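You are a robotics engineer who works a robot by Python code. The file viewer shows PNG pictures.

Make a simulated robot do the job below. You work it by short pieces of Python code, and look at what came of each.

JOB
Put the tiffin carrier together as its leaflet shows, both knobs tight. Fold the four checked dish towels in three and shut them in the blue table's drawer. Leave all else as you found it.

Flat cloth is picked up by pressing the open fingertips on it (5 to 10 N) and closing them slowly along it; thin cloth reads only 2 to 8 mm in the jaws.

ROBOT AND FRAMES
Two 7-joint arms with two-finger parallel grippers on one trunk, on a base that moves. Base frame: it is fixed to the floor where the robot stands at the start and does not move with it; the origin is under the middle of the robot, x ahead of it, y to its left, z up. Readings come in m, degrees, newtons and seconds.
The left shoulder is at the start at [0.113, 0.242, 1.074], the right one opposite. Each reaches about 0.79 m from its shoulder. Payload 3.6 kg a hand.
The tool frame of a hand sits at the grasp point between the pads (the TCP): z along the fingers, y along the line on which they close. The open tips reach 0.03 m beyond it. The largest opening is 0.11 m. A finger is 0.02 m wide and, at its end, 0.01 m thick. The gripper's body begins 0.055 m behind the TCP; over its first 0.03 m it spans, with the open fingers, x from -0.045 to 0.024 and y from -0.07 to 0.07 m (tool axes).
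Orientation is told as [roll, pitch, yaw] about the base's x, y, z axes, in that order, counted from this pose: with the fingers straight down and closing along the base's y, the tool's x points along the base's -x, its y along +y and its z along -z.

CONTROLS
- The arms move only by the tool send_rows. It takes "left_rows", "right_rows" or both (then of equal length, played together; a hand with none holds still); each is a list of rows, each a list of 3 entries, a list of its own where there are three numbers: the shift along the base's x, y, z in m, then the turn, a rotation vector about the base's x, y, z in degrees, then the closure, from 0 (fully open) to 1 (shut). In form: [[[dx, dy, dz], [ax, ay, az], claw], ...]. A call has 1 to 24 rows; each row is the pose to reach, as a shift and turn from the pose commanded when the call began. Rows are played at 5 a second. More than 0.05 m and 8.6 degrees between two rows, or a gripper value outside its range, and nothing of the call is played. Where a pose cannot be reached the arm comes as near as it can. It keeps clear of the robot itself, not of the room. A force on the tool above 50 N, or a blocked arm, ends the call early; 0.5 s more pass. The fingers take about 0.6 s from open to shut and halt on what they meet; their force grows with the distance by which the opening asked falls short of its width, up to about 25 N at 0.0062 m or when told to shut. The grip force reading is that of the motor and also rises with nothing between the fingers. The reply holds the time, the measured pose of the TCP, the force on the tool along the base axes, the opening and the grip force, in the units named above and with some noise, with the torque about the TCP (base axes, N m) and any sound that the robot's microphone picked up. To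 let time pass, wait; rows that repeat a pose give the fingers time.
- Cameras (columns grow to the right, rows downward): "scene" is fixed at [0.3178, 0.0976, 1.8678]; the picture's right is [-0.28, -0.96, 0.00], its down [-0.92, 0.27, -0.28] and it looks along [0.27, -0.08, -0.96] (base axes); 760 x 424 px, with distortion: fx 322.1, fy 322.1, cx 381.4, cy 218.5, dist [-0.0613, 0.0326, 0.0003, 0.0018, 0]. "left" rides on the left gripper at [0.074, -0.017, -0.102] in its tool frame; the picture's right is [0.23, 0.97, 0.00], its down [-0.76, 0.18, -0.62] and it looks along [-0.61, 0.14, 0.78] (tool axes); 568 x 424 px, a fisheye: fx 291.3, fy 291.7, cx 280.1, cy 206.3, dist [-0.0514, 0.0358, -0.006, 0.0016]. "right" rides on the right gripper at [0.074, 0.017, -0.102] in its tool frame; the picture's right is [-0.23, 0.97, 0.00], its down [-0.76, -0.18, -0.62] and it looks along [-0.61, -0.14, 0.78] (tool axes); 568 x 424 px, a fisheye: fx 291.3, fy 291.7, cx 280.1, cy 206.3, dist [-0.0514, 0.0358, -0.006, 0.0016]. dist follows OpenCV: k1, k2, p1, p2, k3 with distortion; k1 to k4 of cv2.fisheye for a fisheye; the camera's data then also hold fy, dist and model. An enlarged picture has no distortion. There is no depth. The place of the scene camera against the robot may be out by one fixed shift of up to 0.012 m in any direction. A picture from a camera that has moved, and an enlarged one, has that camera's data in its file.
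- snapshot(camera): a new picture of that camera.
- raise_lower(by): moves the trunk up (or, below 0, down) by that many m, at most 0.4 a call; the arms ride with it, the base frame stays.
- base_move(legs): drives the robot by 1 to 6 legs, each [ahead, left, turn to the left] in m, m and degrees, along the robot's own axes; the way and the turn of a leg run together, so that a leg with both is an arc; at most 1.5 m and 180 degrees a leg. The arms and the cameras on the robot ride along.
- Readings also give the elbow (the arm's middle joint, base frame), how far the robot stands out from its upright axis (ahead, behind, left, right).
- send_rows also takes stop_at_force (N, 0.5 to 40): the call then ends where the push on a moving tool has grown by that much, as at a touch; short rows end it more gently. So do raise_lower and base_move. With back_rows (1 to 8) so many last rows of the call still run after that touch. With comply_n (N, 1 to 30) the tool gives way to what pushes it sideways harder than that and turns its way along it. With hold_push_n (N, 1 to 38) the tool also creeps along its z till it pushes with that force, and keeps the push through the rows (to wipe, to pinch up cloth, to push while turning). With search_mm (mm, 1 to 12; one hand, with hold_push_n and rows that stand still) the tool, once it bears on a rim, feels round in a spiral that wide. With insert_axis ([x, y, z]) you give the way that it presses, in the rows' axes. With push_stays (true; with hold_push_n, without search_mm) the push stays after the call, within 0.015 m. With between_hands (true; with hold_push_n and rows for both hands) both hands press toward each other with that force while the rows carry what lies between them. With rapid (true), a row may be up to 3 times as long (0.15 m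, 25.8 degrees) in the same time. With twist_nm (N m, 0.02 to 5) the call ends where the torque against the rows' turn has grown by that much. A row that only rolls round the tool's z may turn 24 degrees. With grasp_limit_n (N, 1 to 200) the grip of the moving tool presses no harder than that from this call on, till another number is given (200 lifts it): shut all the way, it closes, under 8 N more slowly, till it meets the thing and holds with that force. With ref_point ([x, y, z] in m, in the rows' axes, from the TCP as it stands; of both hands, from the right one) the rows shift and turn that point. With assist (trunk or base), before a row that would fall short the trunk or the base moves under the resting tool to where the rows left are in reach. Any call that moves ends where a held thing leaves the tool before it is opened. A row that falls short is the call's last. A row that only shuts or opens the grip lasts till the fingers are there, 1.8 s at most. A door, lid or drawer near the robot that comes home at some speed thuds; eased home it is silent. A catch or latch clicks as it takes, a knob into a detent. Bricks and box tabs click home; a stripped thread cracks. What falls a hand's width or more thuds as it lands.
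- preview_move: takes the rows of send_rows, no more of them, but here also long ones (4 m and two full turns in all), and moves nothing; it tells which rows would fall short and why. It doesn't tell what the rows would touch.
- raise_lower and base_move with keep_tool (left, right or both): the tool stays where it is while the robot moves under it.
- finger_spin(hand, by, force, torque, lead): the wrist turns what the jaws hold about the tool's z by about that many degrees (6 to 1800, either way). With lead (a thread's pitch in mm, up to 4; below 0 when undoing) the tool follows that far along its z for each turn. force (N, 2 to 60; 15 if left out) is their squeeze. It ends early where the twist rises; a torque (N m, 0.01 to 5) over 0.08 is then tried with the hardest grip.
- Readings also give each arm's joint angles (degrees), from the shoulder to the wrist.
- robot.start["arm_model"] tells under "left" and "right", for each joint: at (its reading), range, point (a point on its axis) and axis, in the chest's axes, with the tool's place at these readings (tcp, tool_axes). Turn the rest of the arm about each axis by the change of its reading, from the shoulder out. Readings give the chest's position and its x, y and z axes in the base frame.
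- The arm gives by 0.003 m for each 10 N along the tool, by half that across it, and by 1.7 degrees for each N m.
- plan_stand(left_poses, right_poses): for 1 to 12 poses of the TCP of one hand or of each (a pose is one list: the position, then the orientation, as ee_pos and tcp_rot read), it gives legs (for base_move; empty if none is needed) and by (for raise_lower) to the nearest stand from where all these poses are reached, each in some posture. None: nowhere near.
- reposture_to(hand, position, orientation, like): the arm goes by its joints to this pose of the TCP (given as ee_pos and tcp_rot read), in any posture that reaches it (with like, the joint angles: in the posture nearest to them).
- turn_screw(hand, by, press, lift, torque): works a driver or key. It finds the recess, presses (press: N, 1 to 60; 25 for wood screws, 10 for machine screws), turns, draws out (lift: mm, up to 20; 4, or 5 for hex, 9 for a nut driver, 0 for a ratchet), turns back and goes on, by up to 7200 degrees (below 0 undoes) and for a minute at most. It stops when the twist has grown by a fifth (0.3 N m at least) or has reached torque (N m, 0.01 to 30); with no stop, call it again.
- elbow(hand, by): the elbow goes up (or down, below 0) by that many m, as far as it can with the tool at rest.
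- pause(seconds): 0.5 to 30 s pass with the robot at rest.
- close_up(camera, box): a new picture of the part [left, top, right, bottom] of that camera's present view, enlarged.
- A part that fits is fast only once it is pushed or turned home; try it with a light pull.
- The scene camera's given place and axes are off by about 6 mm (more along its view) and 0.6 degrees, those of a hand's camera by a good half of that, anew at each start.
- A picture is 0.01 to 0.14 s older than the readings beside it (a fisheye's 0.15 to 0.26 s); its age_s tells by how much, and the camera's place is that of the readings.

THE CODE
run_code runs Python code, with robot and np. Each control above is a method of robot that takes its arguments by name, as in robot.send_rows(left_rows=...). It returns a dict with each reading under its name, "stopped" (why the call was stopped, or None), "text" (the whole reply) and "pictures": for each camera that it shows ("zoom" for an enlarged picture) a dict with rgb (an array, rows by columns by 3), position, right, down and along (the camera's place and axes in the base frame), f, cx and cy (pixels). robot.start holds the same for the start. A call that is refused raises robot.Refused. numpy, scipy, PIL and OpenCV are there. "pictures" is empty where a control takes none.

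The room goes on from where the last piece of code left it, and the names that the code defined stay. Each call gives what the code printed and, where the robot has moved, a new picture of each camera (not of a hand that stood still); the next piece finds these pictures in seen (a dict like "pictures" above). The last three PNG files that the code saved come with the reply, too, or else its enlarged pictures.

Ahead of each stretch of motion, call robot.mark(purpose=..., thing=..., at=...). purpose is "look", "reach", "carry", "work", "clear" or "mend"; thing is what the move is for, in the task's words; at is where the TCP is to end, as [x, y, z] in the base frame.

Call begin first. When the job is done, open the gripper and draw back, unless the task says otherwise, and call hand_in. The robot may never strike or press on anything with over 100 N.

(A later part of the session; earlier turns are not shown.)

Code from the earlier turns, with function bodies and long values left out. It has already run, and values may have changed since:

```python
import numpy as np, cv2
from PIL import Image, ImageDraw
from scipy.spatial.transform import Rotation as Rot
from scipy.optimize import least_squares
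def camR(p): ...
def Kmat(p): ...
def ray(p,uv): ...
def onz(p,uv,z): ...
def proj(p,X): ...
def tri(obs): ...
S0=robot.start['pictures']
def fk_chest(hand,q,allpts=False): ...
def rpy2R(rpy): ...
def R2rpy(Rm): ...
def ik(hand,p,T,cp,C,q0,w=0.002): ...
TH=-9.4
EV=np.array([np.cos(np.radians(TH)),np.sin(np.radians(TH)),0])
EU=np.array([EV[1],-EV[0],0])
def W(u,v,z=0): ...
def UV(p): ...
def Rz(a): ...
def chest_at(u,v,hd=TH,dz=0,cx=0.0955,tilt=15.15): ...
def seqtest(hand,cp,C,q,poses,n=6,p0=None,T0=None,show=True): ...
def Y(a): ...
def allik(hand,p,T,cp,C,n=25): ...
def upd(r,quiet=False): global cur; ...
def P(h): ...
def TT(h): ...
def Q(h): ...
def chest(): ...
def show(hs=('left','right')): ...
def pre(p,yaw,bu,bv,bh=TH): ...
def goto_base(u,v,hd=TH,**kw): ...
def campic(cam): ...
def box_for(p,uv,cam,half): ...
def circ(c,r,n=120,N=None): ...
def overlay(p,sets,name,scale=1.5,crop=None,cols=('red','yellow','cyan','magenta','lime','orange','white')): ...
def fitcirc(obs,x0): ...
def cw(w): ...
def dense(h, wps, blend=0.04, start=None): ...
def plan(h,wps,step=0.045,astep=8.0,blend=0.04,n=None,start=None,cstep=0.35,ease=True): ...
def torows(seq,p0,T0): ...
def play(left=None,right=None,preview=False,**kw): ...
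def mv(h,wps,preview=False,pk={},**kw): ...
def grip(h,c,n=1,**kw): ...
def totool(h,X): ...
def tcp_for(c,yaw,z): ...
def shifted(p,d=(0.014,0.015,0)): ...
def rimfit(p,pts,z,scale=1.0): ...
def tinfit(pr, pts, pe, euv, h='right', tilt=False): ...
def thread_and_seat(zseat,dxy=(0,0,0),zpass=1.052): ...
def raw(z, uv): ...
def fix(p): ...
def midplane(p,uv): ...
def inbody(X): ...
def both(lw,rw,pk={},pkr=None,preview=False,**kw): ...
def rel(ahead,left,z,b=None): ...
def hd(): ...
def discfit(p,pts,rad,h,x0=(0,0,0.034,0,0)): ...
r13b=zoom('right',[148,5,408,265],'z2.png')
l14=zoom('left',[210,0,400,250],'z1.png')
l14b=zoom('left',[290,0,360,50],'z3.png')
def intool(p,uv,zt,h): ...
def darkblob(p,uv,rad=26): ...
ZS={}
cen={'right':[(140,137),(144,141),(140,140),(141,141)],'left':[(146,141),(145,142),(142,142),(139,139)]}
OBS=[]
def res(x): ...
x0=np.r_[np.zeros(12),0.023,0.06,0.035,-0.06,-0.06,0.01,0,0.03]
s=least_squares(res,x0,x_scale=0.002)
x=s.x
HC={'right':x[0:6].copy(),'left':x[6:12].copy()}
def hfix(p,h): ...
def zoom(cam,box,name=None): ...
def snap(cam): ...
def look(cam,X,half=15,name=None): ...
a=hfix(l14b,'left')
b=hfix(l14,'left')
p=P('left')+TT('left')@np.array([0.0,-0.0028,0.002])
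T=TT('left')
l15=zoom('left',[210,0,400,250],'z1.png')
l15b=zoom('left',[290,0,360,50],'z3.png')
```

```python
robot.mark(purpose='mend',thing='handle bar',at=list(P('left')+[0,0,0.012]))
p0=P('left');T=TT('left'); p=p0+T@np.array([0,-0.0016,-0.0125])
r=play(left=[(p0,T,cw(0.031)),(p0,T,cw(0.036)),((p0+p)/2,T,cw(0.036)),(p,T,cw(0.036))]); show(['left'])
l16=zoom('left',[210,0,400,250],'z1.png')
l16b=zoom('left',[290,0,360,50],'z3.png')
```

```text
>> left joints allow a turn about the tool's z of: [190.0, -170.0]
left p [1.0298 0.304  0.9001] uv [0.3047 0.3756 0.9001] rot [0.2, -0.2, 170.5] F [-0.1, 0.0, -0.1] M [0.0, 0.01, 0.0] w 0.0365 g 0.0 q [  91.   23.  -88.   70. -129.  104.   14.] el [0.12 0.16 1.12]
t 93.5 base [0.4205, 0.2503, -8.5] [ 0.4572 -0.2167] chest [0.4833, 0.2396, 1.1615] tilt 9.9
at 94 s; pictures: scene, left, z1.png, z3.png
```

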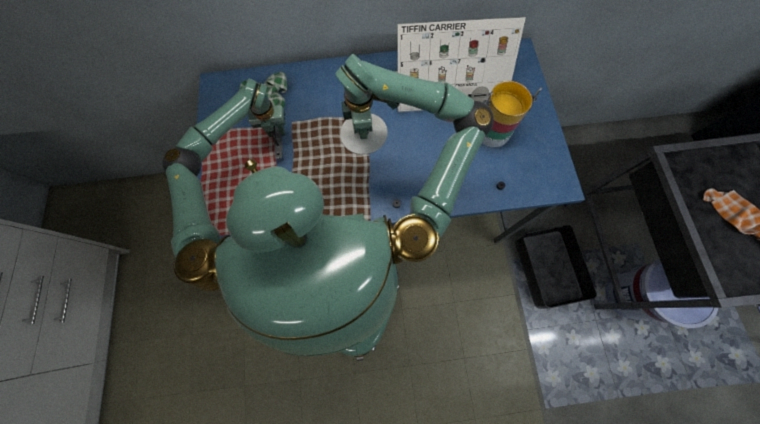

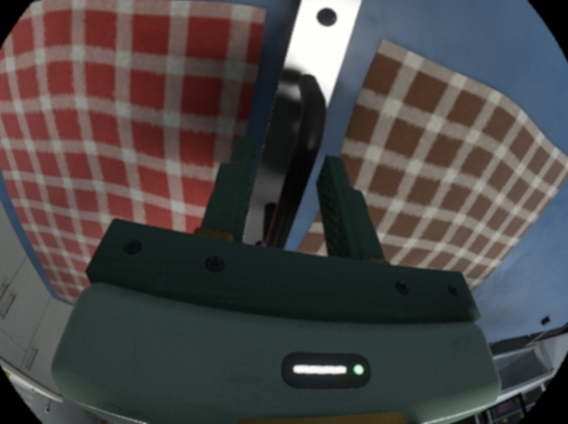

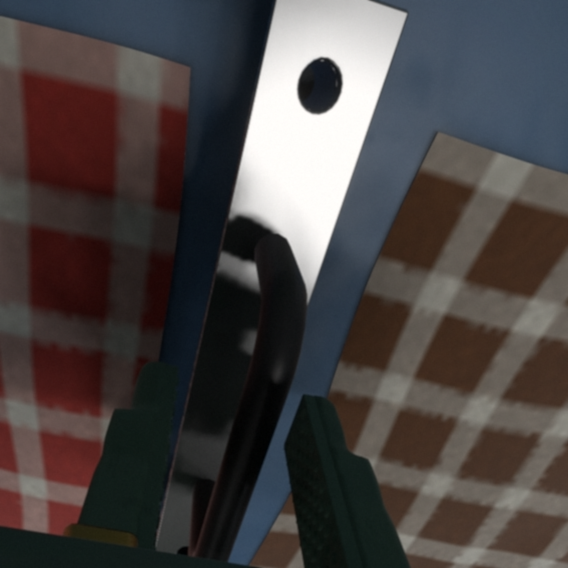

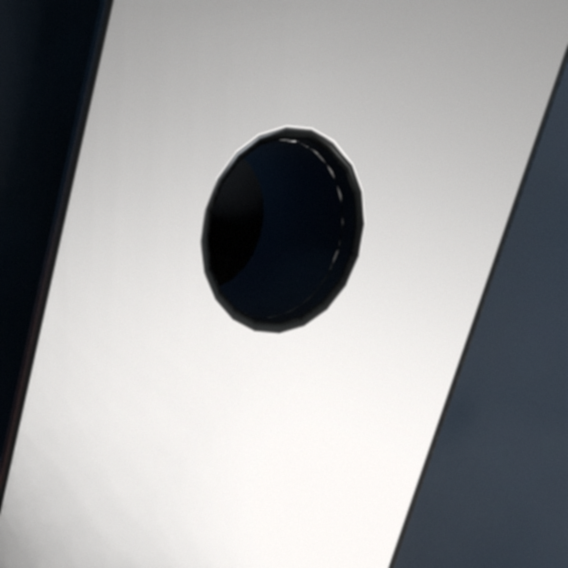

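```python
for zt in (0.04,0.043): print(zt,'hole',intool(l16b,(283,229),zt,'left'),'near hole edge',intool(l16,(184,548),zt,'left'),intool(l16,(157,548),zt,'left'),intool(l16,(274,0),zt,'left'))
for zt in (-0.004,0,0.004): print('rod',zt,intool(l16,(212,558),zt,'left'),intool(l16,(247,450),zt,'left'))
y=intool(l16,(247,450),0.0,'left')[1]
p=P('left')+TT('left')@np.array([0,y,0]);T=TT('left')
robot.mark(purpose='reach',thing='handle bar',at=list(p))
r=play(left=[(p,T,cw(0.026)),(p,T,cw(0.016)),(p,T,cw(0.008)),(p,T,1.0),(p,T,1.0)]); show(['left'])
l17=zoom('left',[210,0,400,250],'z1.png')
l17b=zoom('left',[290,0,360,50],'z3.png')
```

```text
0.04 hole [0.0775 0.0008 0.04  ] near hole edge [-0.0712 -0.0014  0.04  ] [-0.0737 -0.0118  0.04  ] [ 0.0882 -0.0129  0.04  ]
0.043 hole [0.0776 0.0013 0.043 ] near hole edge [-0.0743 -0.001   0.043 ] [-0.0769 -0.0117  0.043 ] [ 0.0885 -0.0127  0.043 ]
rod -0.004 [-0.0281  0.0011 -0.004 ] [ 0.0094  0.0011 -0.004 ]
rod 0 [-0.0323  0.002   0.    ] [0.0068 0.0019 0.    ]
rod 0.004 [-0.0365  0.0028  0.004 ] [0.0041 0.0028 0.004 ]
  >> left joints allow a turn about the tool's z of: [190.0, -170.0]
left p [1.0298 0.3019 0.9006] uv [0.3068 0.376  0.9006] rot [0.2, 0.2, 170.6] F [1.1, -0.7, 2.0] M [0.05, 0.0, -0.01] w 0.0091 g 25.1 q [  91.   23.  -88.   70. -129.  103.   14.] el [0.12 0.16 1.12]
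t 94.9 base [0.4205, 0.2503, -8.5] [ 0.4572 -0.2167] chest [0.4832, 0.2397, 1.1615] tilt 9.9
at 95 s; pictures: scene, left, z1.png, z3.png
```

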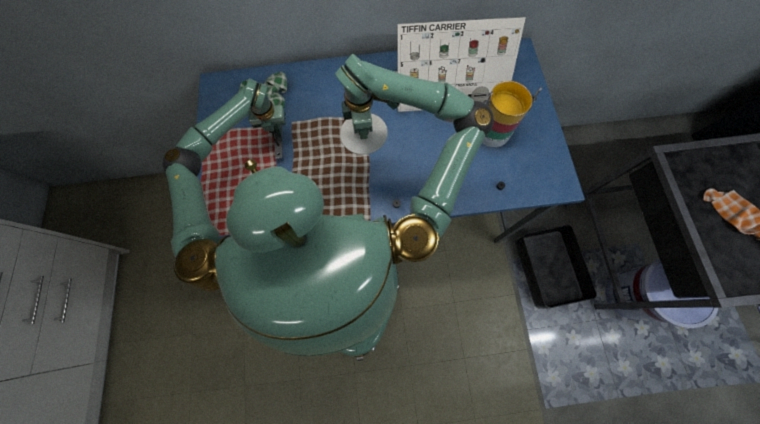

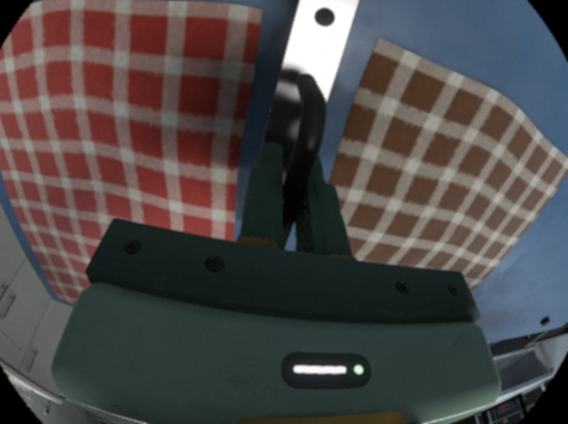

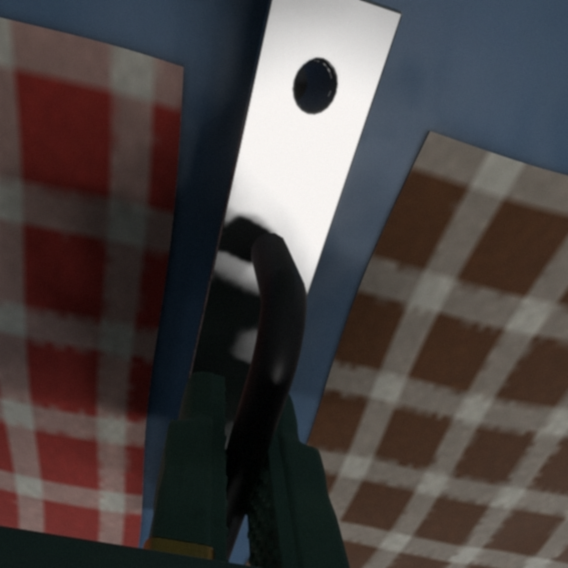

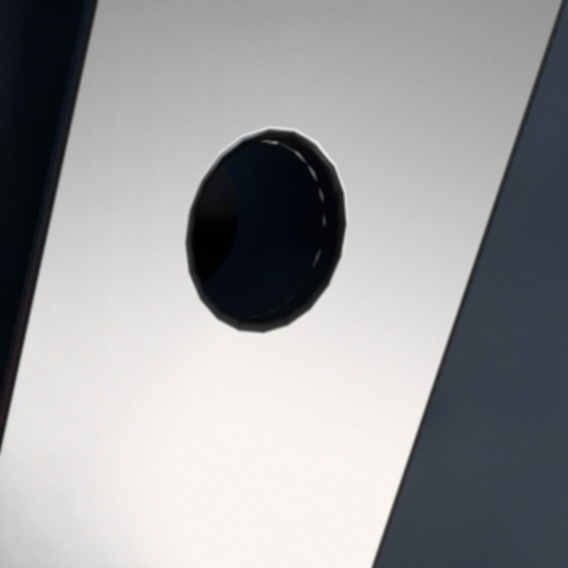

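```python
print(intool(l17b,(266,229),0.0415,'left'))
robot.mark(purpose='carry',thing='handle bar',at=[0.84,-0.467,1.09])
p0=P('left')
wps=[(p0+[0,0,0.12],None,None),(rel(0.43,0.22,1.14),Y(hd()-90),None)]
mv('left',wps,preview=True)
r=mv('left',wps,pk=dict(blend=0.06)); show(['left'])
robot.mark(purpose='carry',thing='lid',at=[0.84,-0.467,1.05])
r=goto_base(1.05,-0.235,TH); show()
```

```text
[ 0.0771 -0.      0.0415]
PREVIEW every row is in reach
  >> left joints allow a turn about the tool's z of: [280.0, -80.0]
left p [0.8783 0.4044 1.1398] uv [0.2304 0.2098 1.1398] rot [-0.5, -0.2, -98.3] F [0.1, -0.3, -1.2] M [0.05, 0.03, -0.01] w 0.0091 g 25.1 q [ 113.   48.  -73.  111. -129.  145.  100.] el [-0.    0.08  1.22]
t 98.3 base [0.4205, 0.2503, -8.5] [ 0.4572 -0.2167] chest [0.4836, 0.2396, 1.1604] tilt 10.0
left p [ 0.7665 -0.1747  1.1397] uv [0.82   0.194  1.1397] rot [-0.5, -0.1, -99.4] F [0.0, -0.4, -1.2] M [0.04, 0.01, -0.01] w 0.0091 g 25.5 q [ 113.   48.  -73.  111. -129.  145.  100.] el [0.58 0.07 1.22]
right p [ 0.6953 -0.551   1.1166] uv [1.2029 0.1853 1.1166] rot [0.3, -0.2, 80.4] F [0.2, -0.3, -1.2] M [0.02, 0.02, 0.0] w 0.0266 g 25.5 q [ 113.   40.  -76.  113. -121.  134.  117.] el [1.46 0.09 1.22]
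t 101.8 base [0.3082, -0.3215, -9.8] [ 1.0397 -0.2341] chest [0.3691, -0.3331, 1.1604] tilt 10.0
at 102 s; pictures: scene, right, left
```

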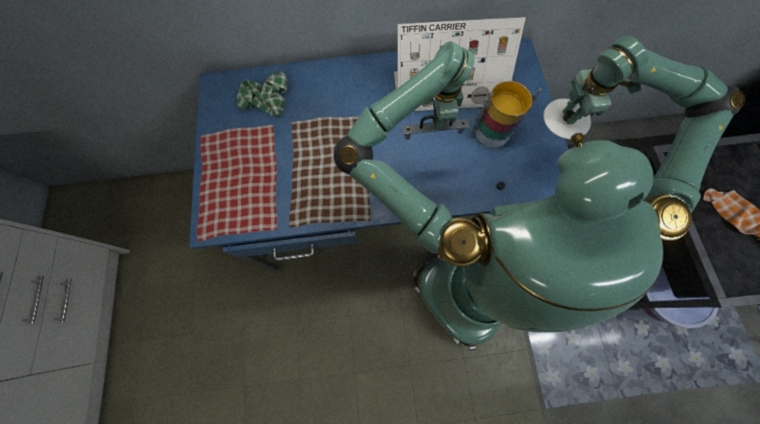

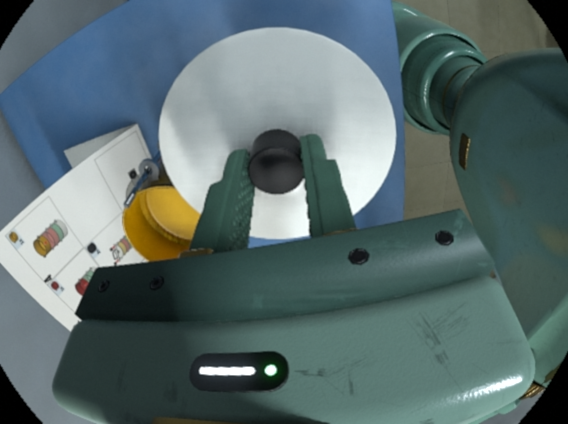

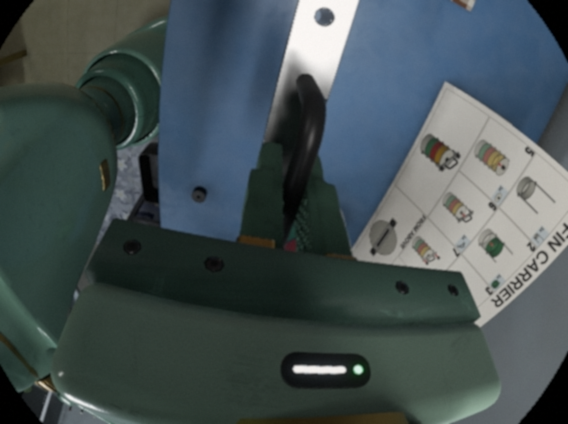

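```python
r18=zoom('right',[110,150,210,270],'z1.png')
s18=zoom('scene',[475,75,550,125],'z2.png')
CC=np.array([0.8405,-0.4672,1.010])
p=CC.copy(); p[2]=1.108
mv('right',[(p,Y(81),None),(p-[0,0,0.06],None,None)],preview=True)
r=mv('right',[(p,Y(81),None)],pk=dict(step=0.035)); show(['right'])
r19=zoom('right',[150,0,410,260],'z3.png')
```

```text
PREVIEW every row is in reach
  >> right joints allow a turn about the tool's z of: [90.0, -280.0]
right p [ 0.8407 -0.4654  1.1083] uv [1.0947 0.3147 1.1083] rot [-0.1, 0.0, 80.9] F [-0.1, 0.1, -1.0] M [-0.02, -0.01, 0.0] w 0.0266 g 25.1 q [ 114.   13.  -85.   71. -125.  127.  104.] el [1.32 0.15 1.23]
t 103.5 base [0.3083, -0.3211, -9.8] [ 1.0393 -0.2341] chest [0.3693, -0.3312, 1.1604] tilt 10.0
at 104 s; pictures: scene, right, z1.png, z2.png, z3.png
```

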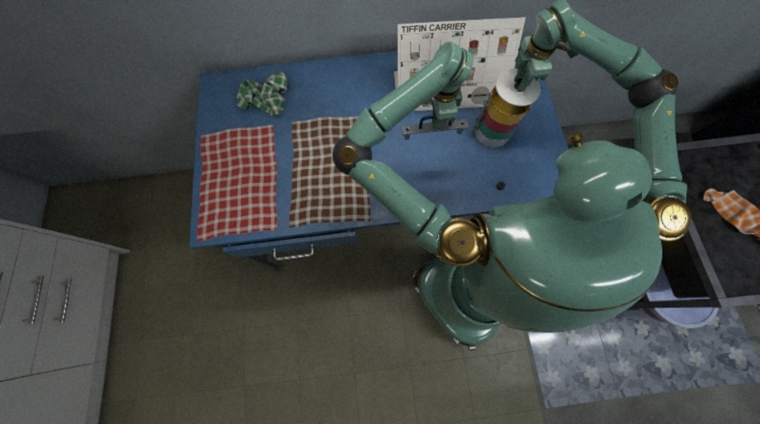

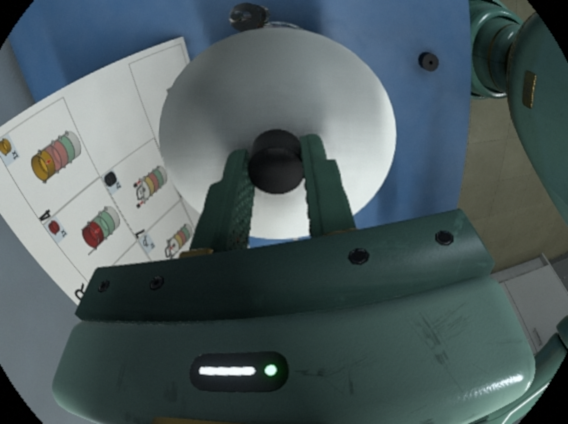

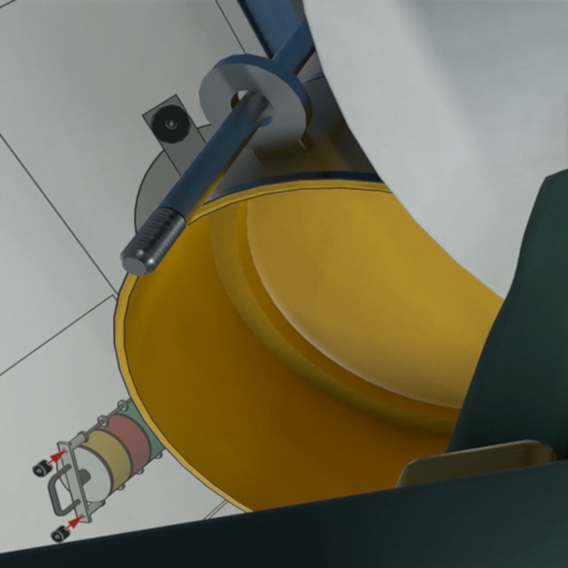

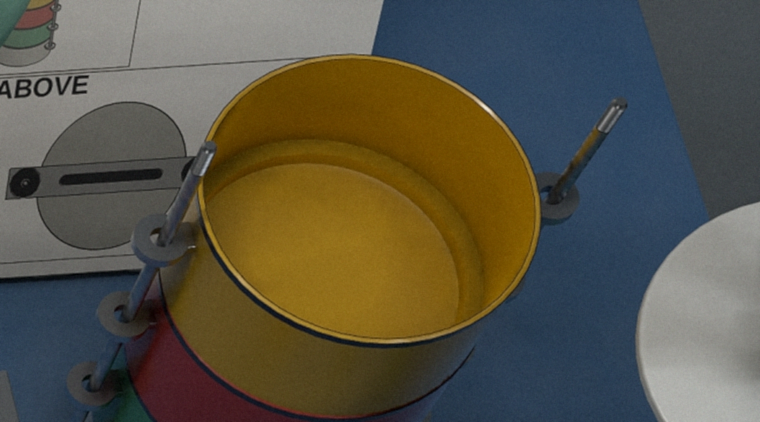

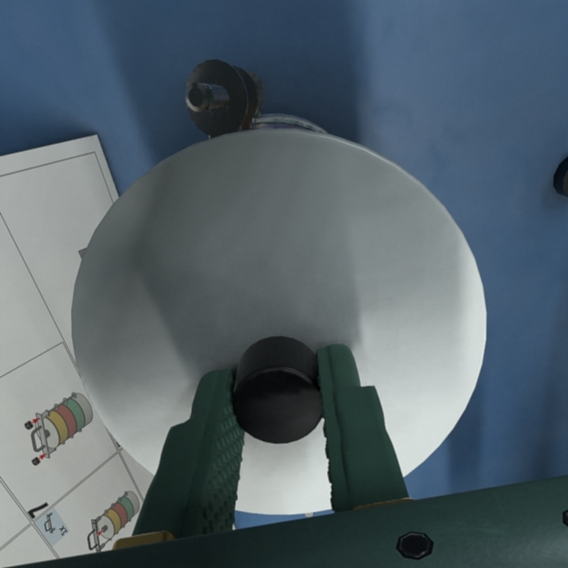

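```python
r19b=zoom('right',[215,0,285,40],'z1.png')
s19=zoom('scene',[475,65,550,125],'z2.png')
tR,e=tri([(r18,(135,265)),(r19,(198,96))]); print('tipR',tR,e)
print('at 1.055',onz(r19,(198,96),1.055),onz(r18,(135,265),1.055))
yr=[(120,330),(130,280),(200,212),(290,185),(380,186),(135,398),(180,460),(245,508)]
for z in (1.005,1.01): print(z,rimfit(r18,yr,z))
c,e=rimfit(s18,[(200,190),(215,125),(280,70),(355,56),(450,80),(515,140),(540,215),(505,300),(400,341),(300,320),(225,260)],1.01); print('scene rim',c,e)
print('scene tips',onz(s18,(209,147),1.055),onz(s18,(618,103),1.055))
lc,tl_,e=discfit(r19,[(72,320),(95,232),(165,160),(278,129),(385,157),(457,225),(486,320),(465,405),(412,473),(280,515),(150,472),(90,400)],0.0668,'right'); print(lc,tl_,e,P('right')+TT('right')@lc)
```

```text
tipR [ 0.8357 -0.5425  1.0476] [0.0019750050067292857, 0.0019750050067293867]
at 1.055 [ 0.8337 -0.5403  1.055 ] [ 0.8294 -0.5473  1.055 ]
1.005 (array([ 0.8499, -0.465 ,  0.067 ]), np.float64(0.00032215431096480063))
1.01 (array([ 0.8456, -0.4686,  0.0654]), np.float64(0.00031454562584116996))
scene rim [ 0.8426 -0.4678  0.0655] 0.0007675658484161824
scene tips [ 0.8529 -0.3894  1.055 ] [ 0.8268 -0.5423  1.055 ]
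[-0.0008 -0.0017  0.0405] [0.2025 0.2722] 0.0006080464443895817 [ 0.8426 -0.4649  1.0678]
at 104 s; pictures: z1.png, z2.png
```

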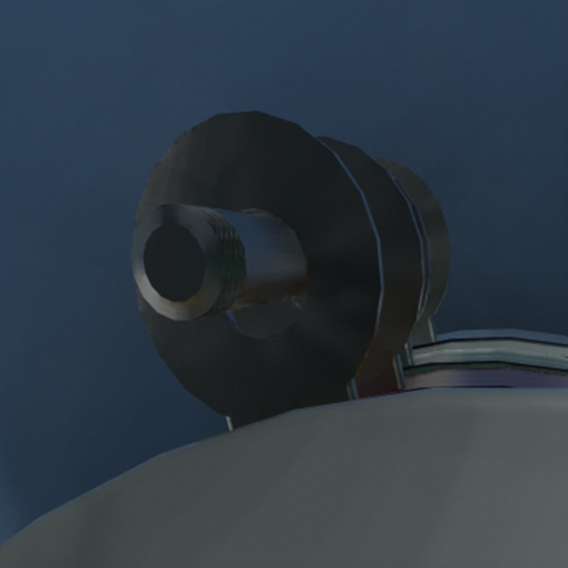

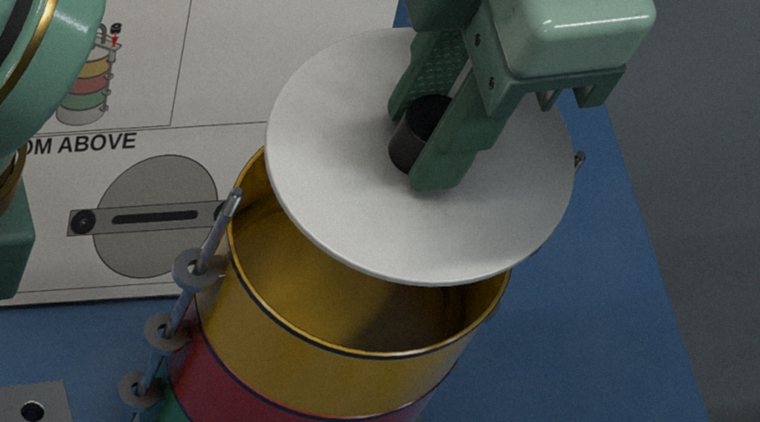

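```python
ep=[(134,250),(160,165),(245,111),(320,145),(370,215),(381,285),(365,355),(175,370),(140,305)]
for z in (0.995,1.0,1.005): print('ear',z,rimfit(r19b,ep,z), 'centre',rimfit(r19b,ep,z)[0][:2]+0.0787*np.array([np.cos(np.radians(80.5)),np.sin(np.radians(80.5))]))
lp=[(266,145),(285,80),(345,35),(390,27),(574,170),(550,235),(500,271),(440,282),(360,265),(295,215)]
for z in (1.06,1.068,1.075): print('lid',z,rimfit(s19,lp,z))
```

```text
ear 0.995 (array([ 0.8365, -0.5402,  0.011 ]), np.float64(0.00019309243488106233)) centre [ 0.8495 -0.4626]
ear 1.0 (array([ 0.8359, -0.54  ,  0.0108]), np.float64(0.00018855949932675316)) centre [ 0.8489 -0.4624]
ear 1.005 (array([ 0.8354, -0.5398,  0.0105]), np.float64(0.0001840265637640011)) centre [ 0.8483 -0.4622]
lid 1.06 (array([ 0.8462, -0.4723,  0.0679]), np.float64(0.00040699919864163603))
lid 1.068 (array([ 0.8411, -0.4666,  0.0672]), np.float64(0.00040300818541900985))
lid 1.075 (array([ 0.8367, -0.4616,  0.0666]), np.float64(0.0003995160490667532))
at 104 s; pictures: none, as the robot has not moved
```

```python
print('tip',onz(r19b,(175,262),1.055),'rod at ear',onz(r19b,(268,259),0.998))
for z,pts in [(0.949,[(320,137),(380,170),(420,250),(415,330),(400,350)]),(0.8517,[(385,160),(425,185),(450,250),(440,305)])]:
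    X=onz(r19b,np.array(pts,float),z); s=least_squares(lambda c:np.hypot(X[:,0]-c[0],X[:,1]-c[1])-0.011,[0.84,-0.54]); print(z,s.x,np.abs(s.fun).max())
overlay(r19b,[circ([0.8362,-0.5401,z],0.011,40) for z in (0.998,0.949,0.90,0.8517)]+[circ([0.849,-0.4625,0.864],0.066,300)],'z1.png')
lc0=P('right')+TT('right')@lc
overlay(s19,[circ([0.8426,-0.4678,1.01],0.0655),circ([0.8426,-0.4678,1.07],0.0668),circ([0.8426,-0.4678,0.961],0.0655)],'z2.png')
```

```text
tip [ 0.8342 -0.5404  1.055 ] rod at ear [ 0.8349 -0.5407  0.998 ]
0.949 [ 0.8352 -0.5396] 0.0002857860052802204
0.8517 [ 0.8355 -0.5412] 3.1225105643531426e-05
at 104 s; pictures: z1.png, z2.png
```

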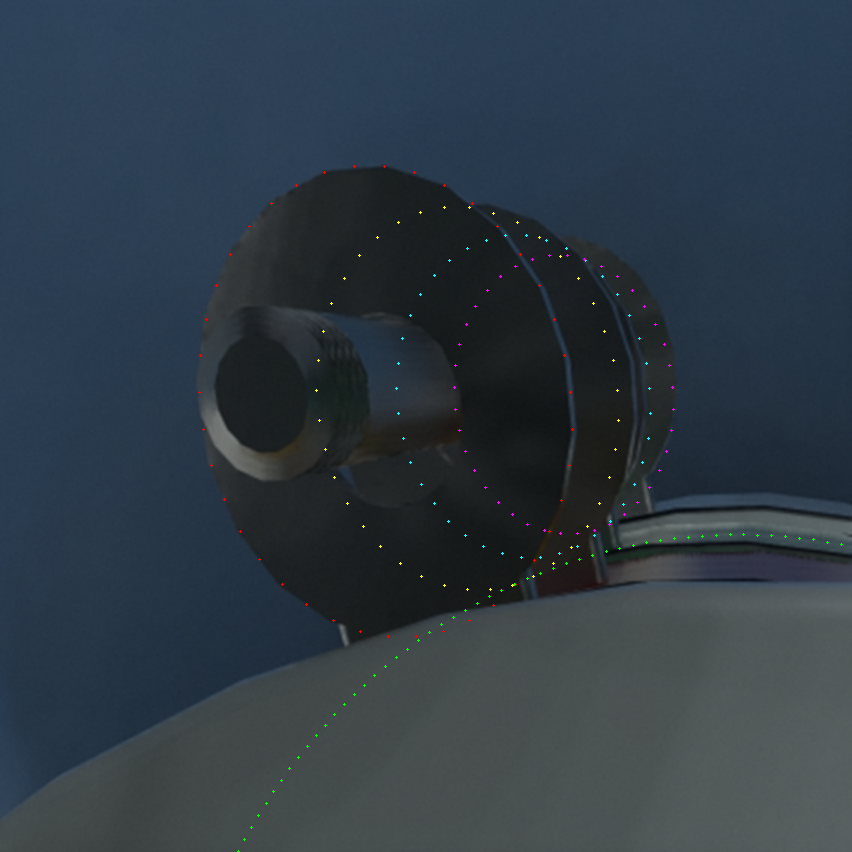

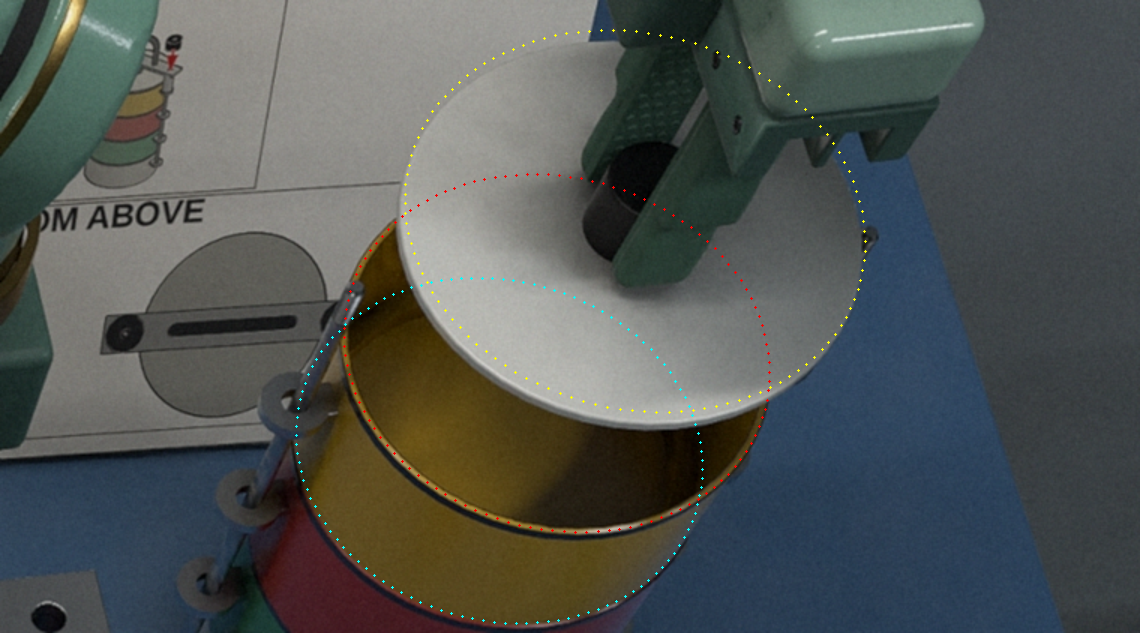

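```python
r=upd(robot.pause(seconds=0.5)); show(['right'])
r19b=zoom('right',[215,0,285,40],'z1.png')
s19=zoom('scene',[475,65,550,125],'z2.png')
print(r19b['age_s'],s19['age_s'])
```

```text
right p [ 0.8404 -0.4656  1.1083] uv [1.0949 0.3145 1.1083] rot [-0.1, -0.1, 80.9] F [0.0, 0.1, -1.1] M [-0.02, 0.01, 0.0] w 0.0266 g 24.8 q [ 114.   13.  -85.   71. -125.  127.  104.] el [1.32 0.15 1.23]
t 104.0 base [0.3083, -0.321, -9.8] [ 1.0392 -0.2341] chest [0.3692, -0.3313, 1.1604] tilt 10.0
0.257 0.048
at 104 s; pictures: scene, z1.png, z2.png
```

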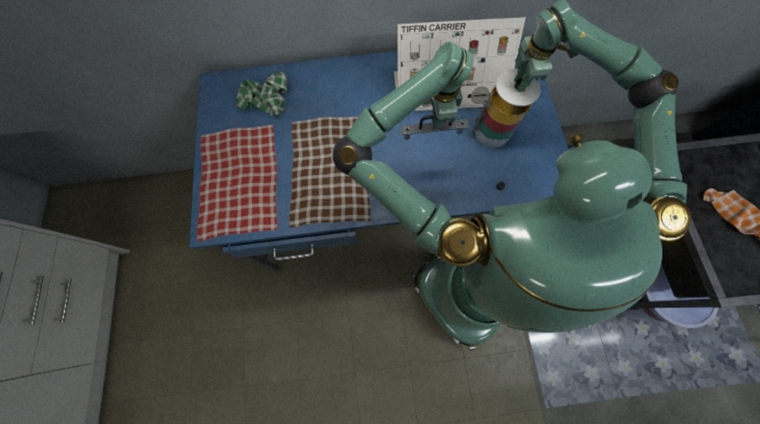

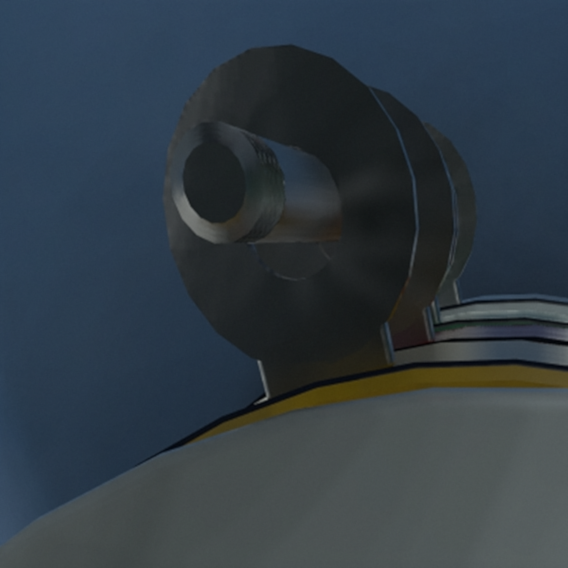

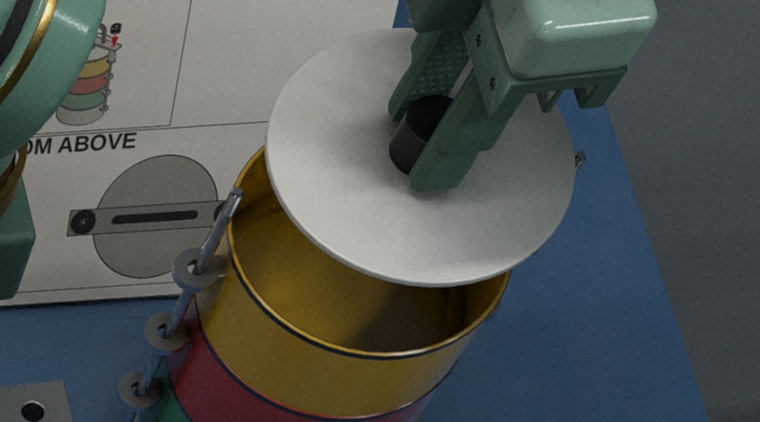

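```python
ep=[(165,185),(190,100),(280,45),(355,80),(400,145),(414,215),(398,290),(205,305),(172,240)]
c,e=rimfit(r19b,ep,0.998); print(c,e); ctr=c[:2]+0.0782*np.array([np.cos(np.radians(80.3)),np.sin(np.radians(80.3))]); print('centre',ctr)
print('tip',onz(r19b,(213,181),1.055))
lc0=P('right')+TT('right')@lc; print('lid',lc0)
d=np.r_[ctr-lc0[:2],0]; print(d)
p=P('right')+d; p[2]=1.066
r=mv('right',[(P('right')+d-[0,0,0.012],None,None),(p,None,None)],pk=dict(step=0.015,blend=0.005)); 
p[2]=1.042
r=mv('right',[(p,None,None)],pk=dict(step=0.004),stop_at_force=3); show(['right'])
s19=zoom('scene',[475,65,550,125],'z2.png')
r19=zoom('right',[150,0,410,260],'z3.png')
```

```text
[ 0.8312 -0.5431  0.0107] 0.00021871304231479462
centre [ 0.8444 -0.466 ]
tip [ 0.8297 -0.5432  1.055 ]
lid [ 0.8423 -0.465   1.0678]
[ 0.0021 -0.001   0.    ]
  >> right joints allow a turn about the tool's z of: [80.0, -280.0]
STOPPED: stopped in row 6 (right hand): the force on the tool changed by as much as was asked; the commanded pose now lies on the row's line, as far along as the tool got
  >> right joints allow a turn about the tool's z of: [80.0, -280.0]
  >> stopped in row 6 (right hand): the force on the tool changed by as much as was asked; the commanded pose now lies on the row's line, as far along as the tool got
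right p [ 0.8422 -0.4663  1.0528] uv [1.0953 0.3163 1.0528] rot [-0.1, -0.1, 81.0] F [0.1, -0.2, -0.5] M [0.03, 0.04, 0.0] w 0.0266 g 25.1 q [ 107.   14.  -85.   75. -127.  122.  109.] el [1.33 0.15 1.2 ]
t 107.0 base [0.3083, -0.321, -9.8] [ 1.0392 -0.2341] chest [0.369, -0.3313, 1.1604] tilt 10.0
at 107 s; pictures: scene, right, z2.png, z3.png
```

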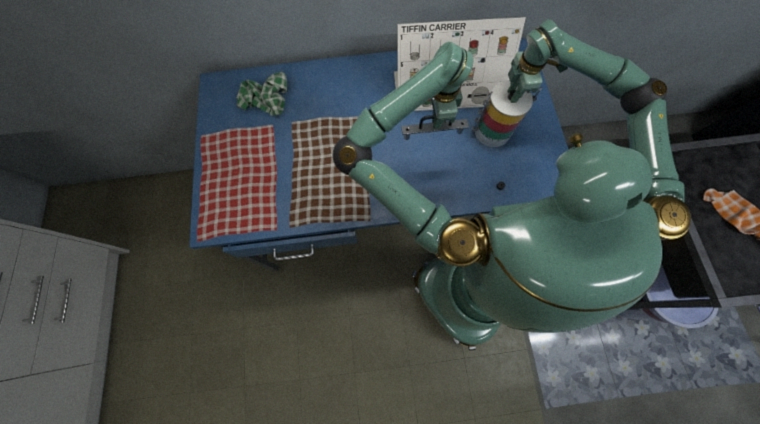

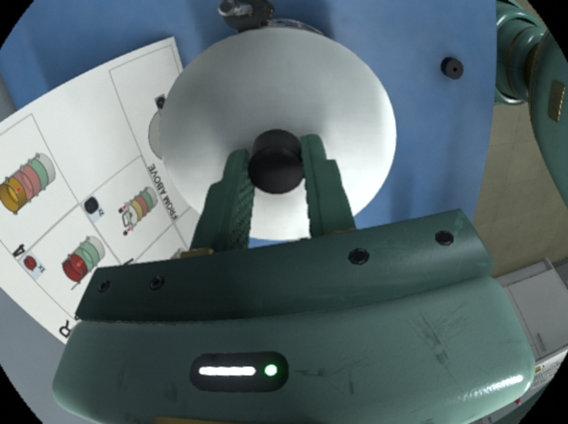

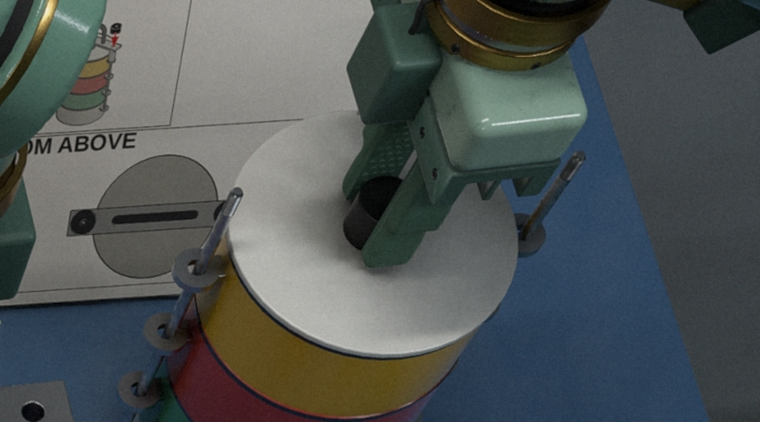

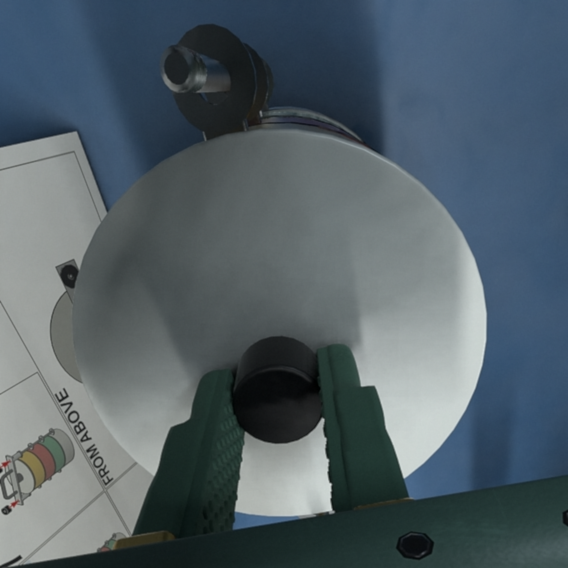

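```python
from matplotlib.path import Path as MPath
```

```text
Traceback (most recent call last):
  File "code70", line 2, in <module>
    from matplotlib.path import Path as MPath
ModuleNotFoundError: No module named 'matplotlib'
at 107 s; pictures: none, as the robot has not moved
```

```python
MASK={'right':np.array([(95,268),(462,210),(495,262),(490,277),(530,350),(535,400),(510,424),(75,424),(53,385),(78,320)],np.float32),
      'left':np.array([(115,219),(462,272),(478,320),(500,385),(480,424),(100,424),(53,380),(58,345),(92,285),(87,275)],np.float32)}
def campose(h,p,T):
    ref=S0[h]; T0=rpy2R(robot.start[h+'_tcp_rot']); d={k:v for k,v in ref.items() if k!='rgb'}
    for k in('right','down','along'): d[k]=T@T0.T@np.array(ref[k])
    d['position']=p+T@(np.array([0.074,0.017 if h=='right' else -0.017,-0.102])+HC[h][:3]); return d
def vis(h,p,T,X):
    uv=proj(campose(h,p,T),X); m=-cv2.pointPolygonTest(MASK[h],(float(uv[0]),float(uv[1])),True)
    return np.round(uv),round(min(m,uv[0],568-uv[0],uv[1],424-uv[1]))
tipR=np.array([0.8297,-0.5432,1.055]); tipL=tipR+0.156*np.array([np.cos(np.radians(80.3)),np.sin(np.radians(80.3)),0])
for u,v,z,yaw in [(1.25,0.10,1.06,81),(1.28,0.12,1.06,81),(1.30,0.14,1.06,85),(1.28,0.12,1.02,81),(1.30,0.12,1.04,78),(1.30,0.16,1.04,90)]:
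    print(u,v,z,yaw,vis('right',W(u,v,z),Y(yaw),tipR+[0,0,0.005]),vis('right',W(u,v,z),Y(yaw),tipL+[0,0,0.005]))
```

```text
1.25 0.1 1.06 81 (array([ 68., 304.]), 15) (array([152., 371.]), -53)
1.28 0.12 1.06 81 (array([100., 322.]), -22) (array([177., 380.]), -44)
1.3 0.14 1.06 85 (array([113., 327.]), -35) (array([180., 382.]), -42)
1.28 0.12 1.02 81 (array([ 87., 359.]), -23) (array([172., 407.]), -17)
1.3 0.12 1.04 78 (array([118., 355.]), -50) (array([195., 400.]), -24)
1.3 0.16 1.04 90 (array([106., 339.]), -32) (array([170., 392.]), -32)
at 107 s; pictures: none, as the robot has not moved
```

```python
robot.mark(purpose='clear',thing='lid',at=list(W(1.235,0.09,1.06)))
grip('right',cw(0.045))
p0=P('right')
rw=[(p0+[0,0,0.055],None,None),(W(1.16,0.16,1.11),None,None),(W(1.235,0.09,1.06),Y(84),cw(0.045))]
r=mv('right',rw,pk=dict(blend=0.025))
robot.mark(purpose='carry',thing='handle bar',at=[0.843,-0.466,1.09])
mid=(tipR+tipL)/2; p=mid.copy(); p[2]=1.162
wps=[(W(0.93,0.26,1.172),None,None),(p,Y(-99.7),None)]
mv('left',wps+[(p-[0,0,0.07],None,None)],preview=True)
s=plan('left',wps,step=0.04); r=play(left=s+[s[-1]]*2); show()
l20=zoom('left',[290,0,360,50],'z1.png')
r20=look('right',tipR+[0,0,0.012],25,'z2.png')
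s20=zoom('scene',[470,55,550,115],'z3.png')
```

```text
>> right joints allow a turn about the tool's z of: [60.0, -310.0]
PREVIEW every row is in reach
  >> left joints allow a turn about the tool's z of: [260.0, -90.0]
left p [ 0.8428 -0.4663  1.1622] uv [1.0952 0.3169 1.1622] rot [0.0, 0.0, -99.5] F [0.3, -0.1, -1.5] M [0.02, 0.05, 0.0] w 0.0091 g 25.1 q [ 121.  -13.  -85.   36. -128.  135.   91.] el [0.9  0.12 1.26]
right p [ 0.5956 -0.5673  1.0599] uv [1.2353 0.0896 1.0599] rot [0.1, 0.2, 84.0] F [0.2, 0.0, -0.2] M [0.0, 0.04, 0.0] w 0.0446 g 0.0 q [ 103.   52.  -71.  139. -118.  129.  129.] el [1.51 0.06 1.18]
t 112.3 base [0.3083, -0.321, -9.8] [ 1.0392 -0.2341] chest [0.3689, -0.3317, 1.1597] tilt 10.0
at 112 s; pictures: scene, right, left, z1.png, z2.png, z3.png
```

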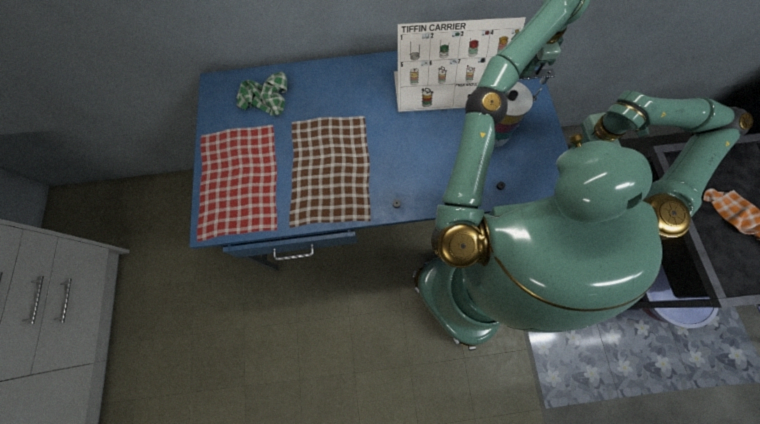

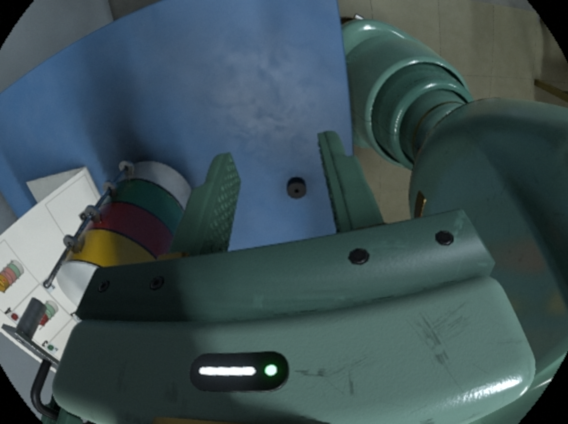

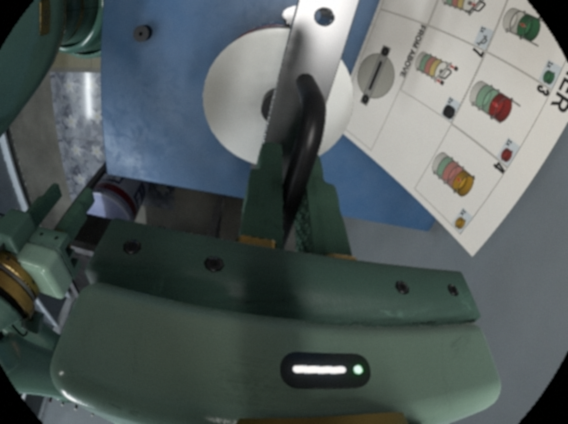

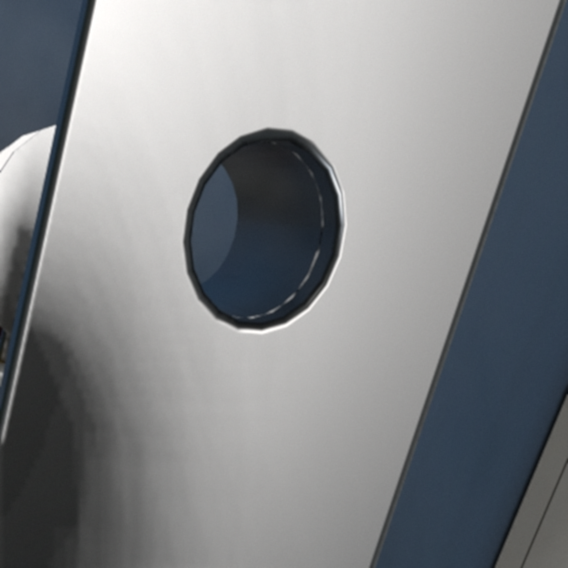

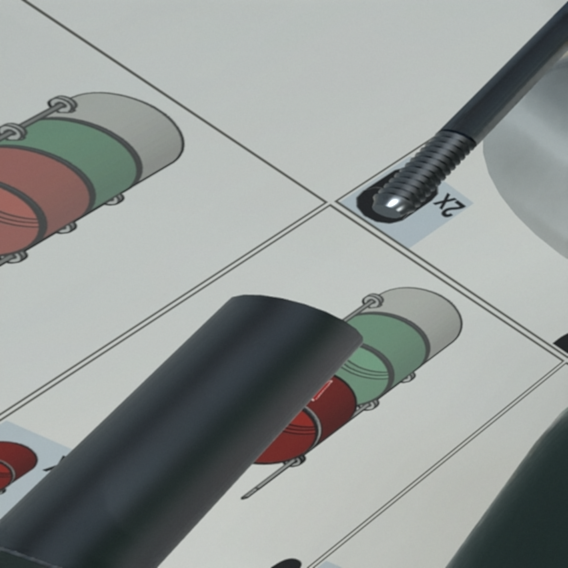

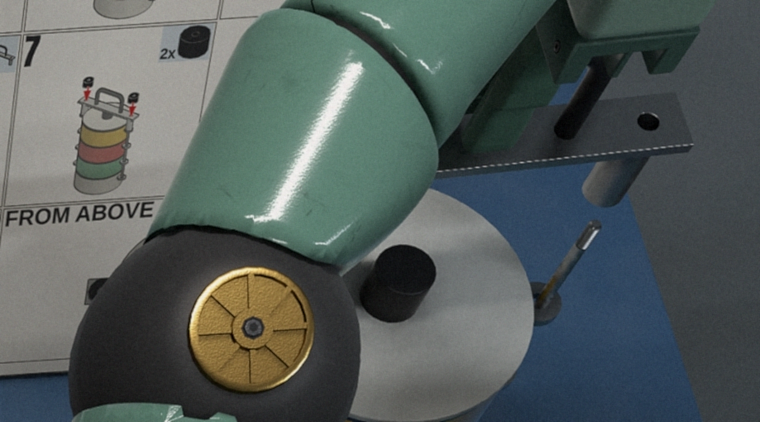

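```python
sR,e1=tri([(r20,(297.5,317.5)),(s20,(603,190))]); tR,e2=tri([(r20,(392,209)),(s20,(596,225))])
print('sleeve',UV(sR),e1,'tip',UV(tR),e2,'tip-sleeve',UV(tR)-UV(sR))
l20b=zoom('left',[195,0,365,175],'z1.png')
l20c=zoom('left',[272,0,322,36],'z2.png')
r20b=zoom('right',[0,270,70,360],'z3.png')
```

```text
sleeve [1.1689 0.317  1.0732] [0.0004496479514661048, 0.00044964795146587604] tip [1.1726 0.3118 1.057 ] [4.89232032055242e-05, 4.892320320575426e-05] tip-sleeve [ 0.0036 -0.0052 -0.0162]
at 112 s; pictures: z1.png, z2.png, z3.png
```

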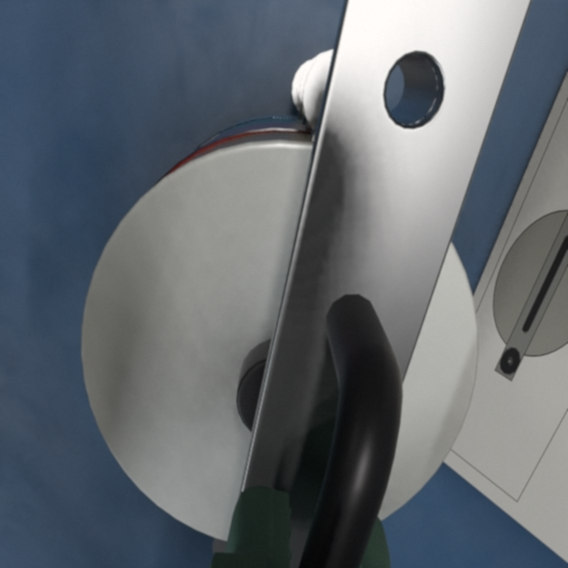

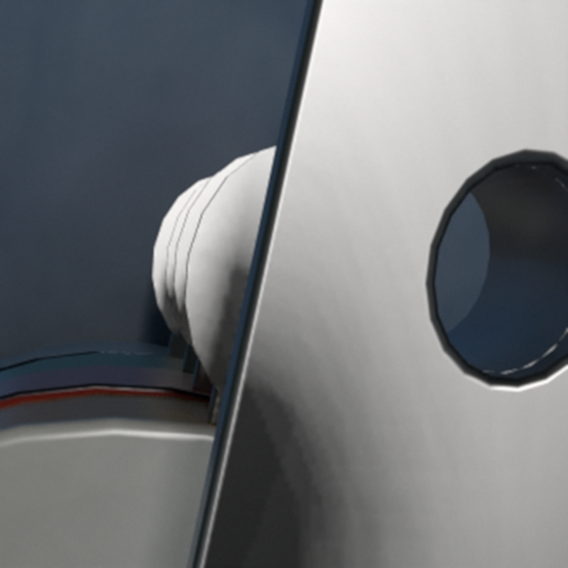

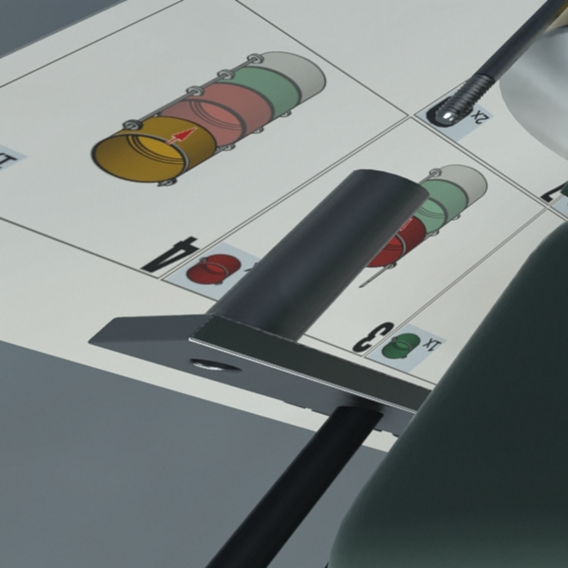

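```python
def arcfit(p,pts,z,rad,x0):
    X=onz(p,np.array(pts,float),z); s=least_squares(lambda c:np.hypot(X[:,0]-c[0],X[:,1]-c[1])-rad,x0); return np.r_[s.x,z],np.abs(s.fun).max()
lp=[(82,345),(100,260),(165,178),(240,146),(305,141),(452,243),(477,340),(465,420),(440,470),(385,517),(225,539),(160,505),(100,425)]
for z in (1.006,1.012,1.018): c,e=rimfit(l20b,lp,z); print('lid',z,UV([c[0],c[1],z]),c[2],e)
earL,e=arcfit(l20c,[(274,147),(245,160),(215,195),(192,250),(186,305),(197,355),(218,390)],0.998,0.011,tipL[:2]); print('earL',UV(earL),e)
earB,e=arcfit(l20c,[(205,179),(180,195),(160,230),(152,275),(160,315)],0.8517,0.011,tipL[:2]); print('base ear',UV(earB),e)
zt=P('left')[2]-0.0415
hT=onz(l20,(265,230),zt); print('hole top',UV(hT), 'r',np.linalg.norm(onz(l20,(184,240),zt)-onz(l20,(346,220),zt))/2)
for rad in (0.004,0.0042,0.0045):
    hB,e=arcfit(l20,[(221,165),(233,187),(238,215),(232,243),(220,265),(203,283)],1.0732,rad,hT[:2]+[0,0]); print('hole bottom',UV(hB),e)
print('right hole top',UV(tri([(r20b,(215,365)),(s20,(649,121))])[0]))
print(UV(P('left')))
```

```text
lid 1.006 [1.1061 0.3138 1.006 ] 0.0703917559243764 0.0010047682016488674
lid 1.012 [1.1041 0.3134 1.012 ] 0.06875254136831471 0.0009813701397839991
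lid 1.018 [1.1022 0.3129 1.018 ] 0.06711332681225961 0.0009579720776914241
earL [1.0236 0.3128 0.998 ] 0.00017583060349262922
base ear [1.0245 0.3104 0.8517] 0.0001759609834012469
hole top [1.0195 0.3165 1.1207] r 0.005009492894065567
hole bottom [1.0195 0.3171 1.0732] 0.0002926629329846409
hole bottom [1.0195 0.3168 1.0732] 0.00020281280264979832
hole bottom [1.0195 0.3165 1.0732] 8.656081574269156e-05
right hole top [1.1689 0.3176 1.1143]
[1.0952 0.3169 1.1622]
at 112 s; pictures: none, as the robot has not moved
```

```python
p=P('left')+0.0037*EU-0.0041*EV+[0,0,-0.0125]; T=Rz(-0.8)@TT('left')
s=plan('left',[(p,T,None)],step=0.007); r=play(left=s+[s[-1]]*2); show(['left'])
l20=zoom('left',[280,0,345,45],'z1.png')
r20=look('right',tipR+[0,0,0.004],15,'z2.png')
s20=zoom('scene',[530,76,552,98],'z3.png')
```

```text
>> left joints allow a turn about the tool's z of: [270.0, -90.0]
left p [ 0.8378 -0.4696  1.1499] uv [1.0993 0.3125 1.1499] rot [0.0, 0.0, -100.3] F [0.0, -0.4, -1.1] M [0.05, 0.02, 0.01] w 0.0091 g 25.1 q [ 119.  -12.  -84.   41. -128.  134.   95.] el [0.89 0.13 1.26]
t 113.1 base [0.3083, -0.3211, -9.8] [ 1.0393 -0.2341] chest [0.3689, -0.3316, 1.1597] tilt 10.0
at 113 s; pictures: scene, left, z1.png, z2.png, z3.png
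```

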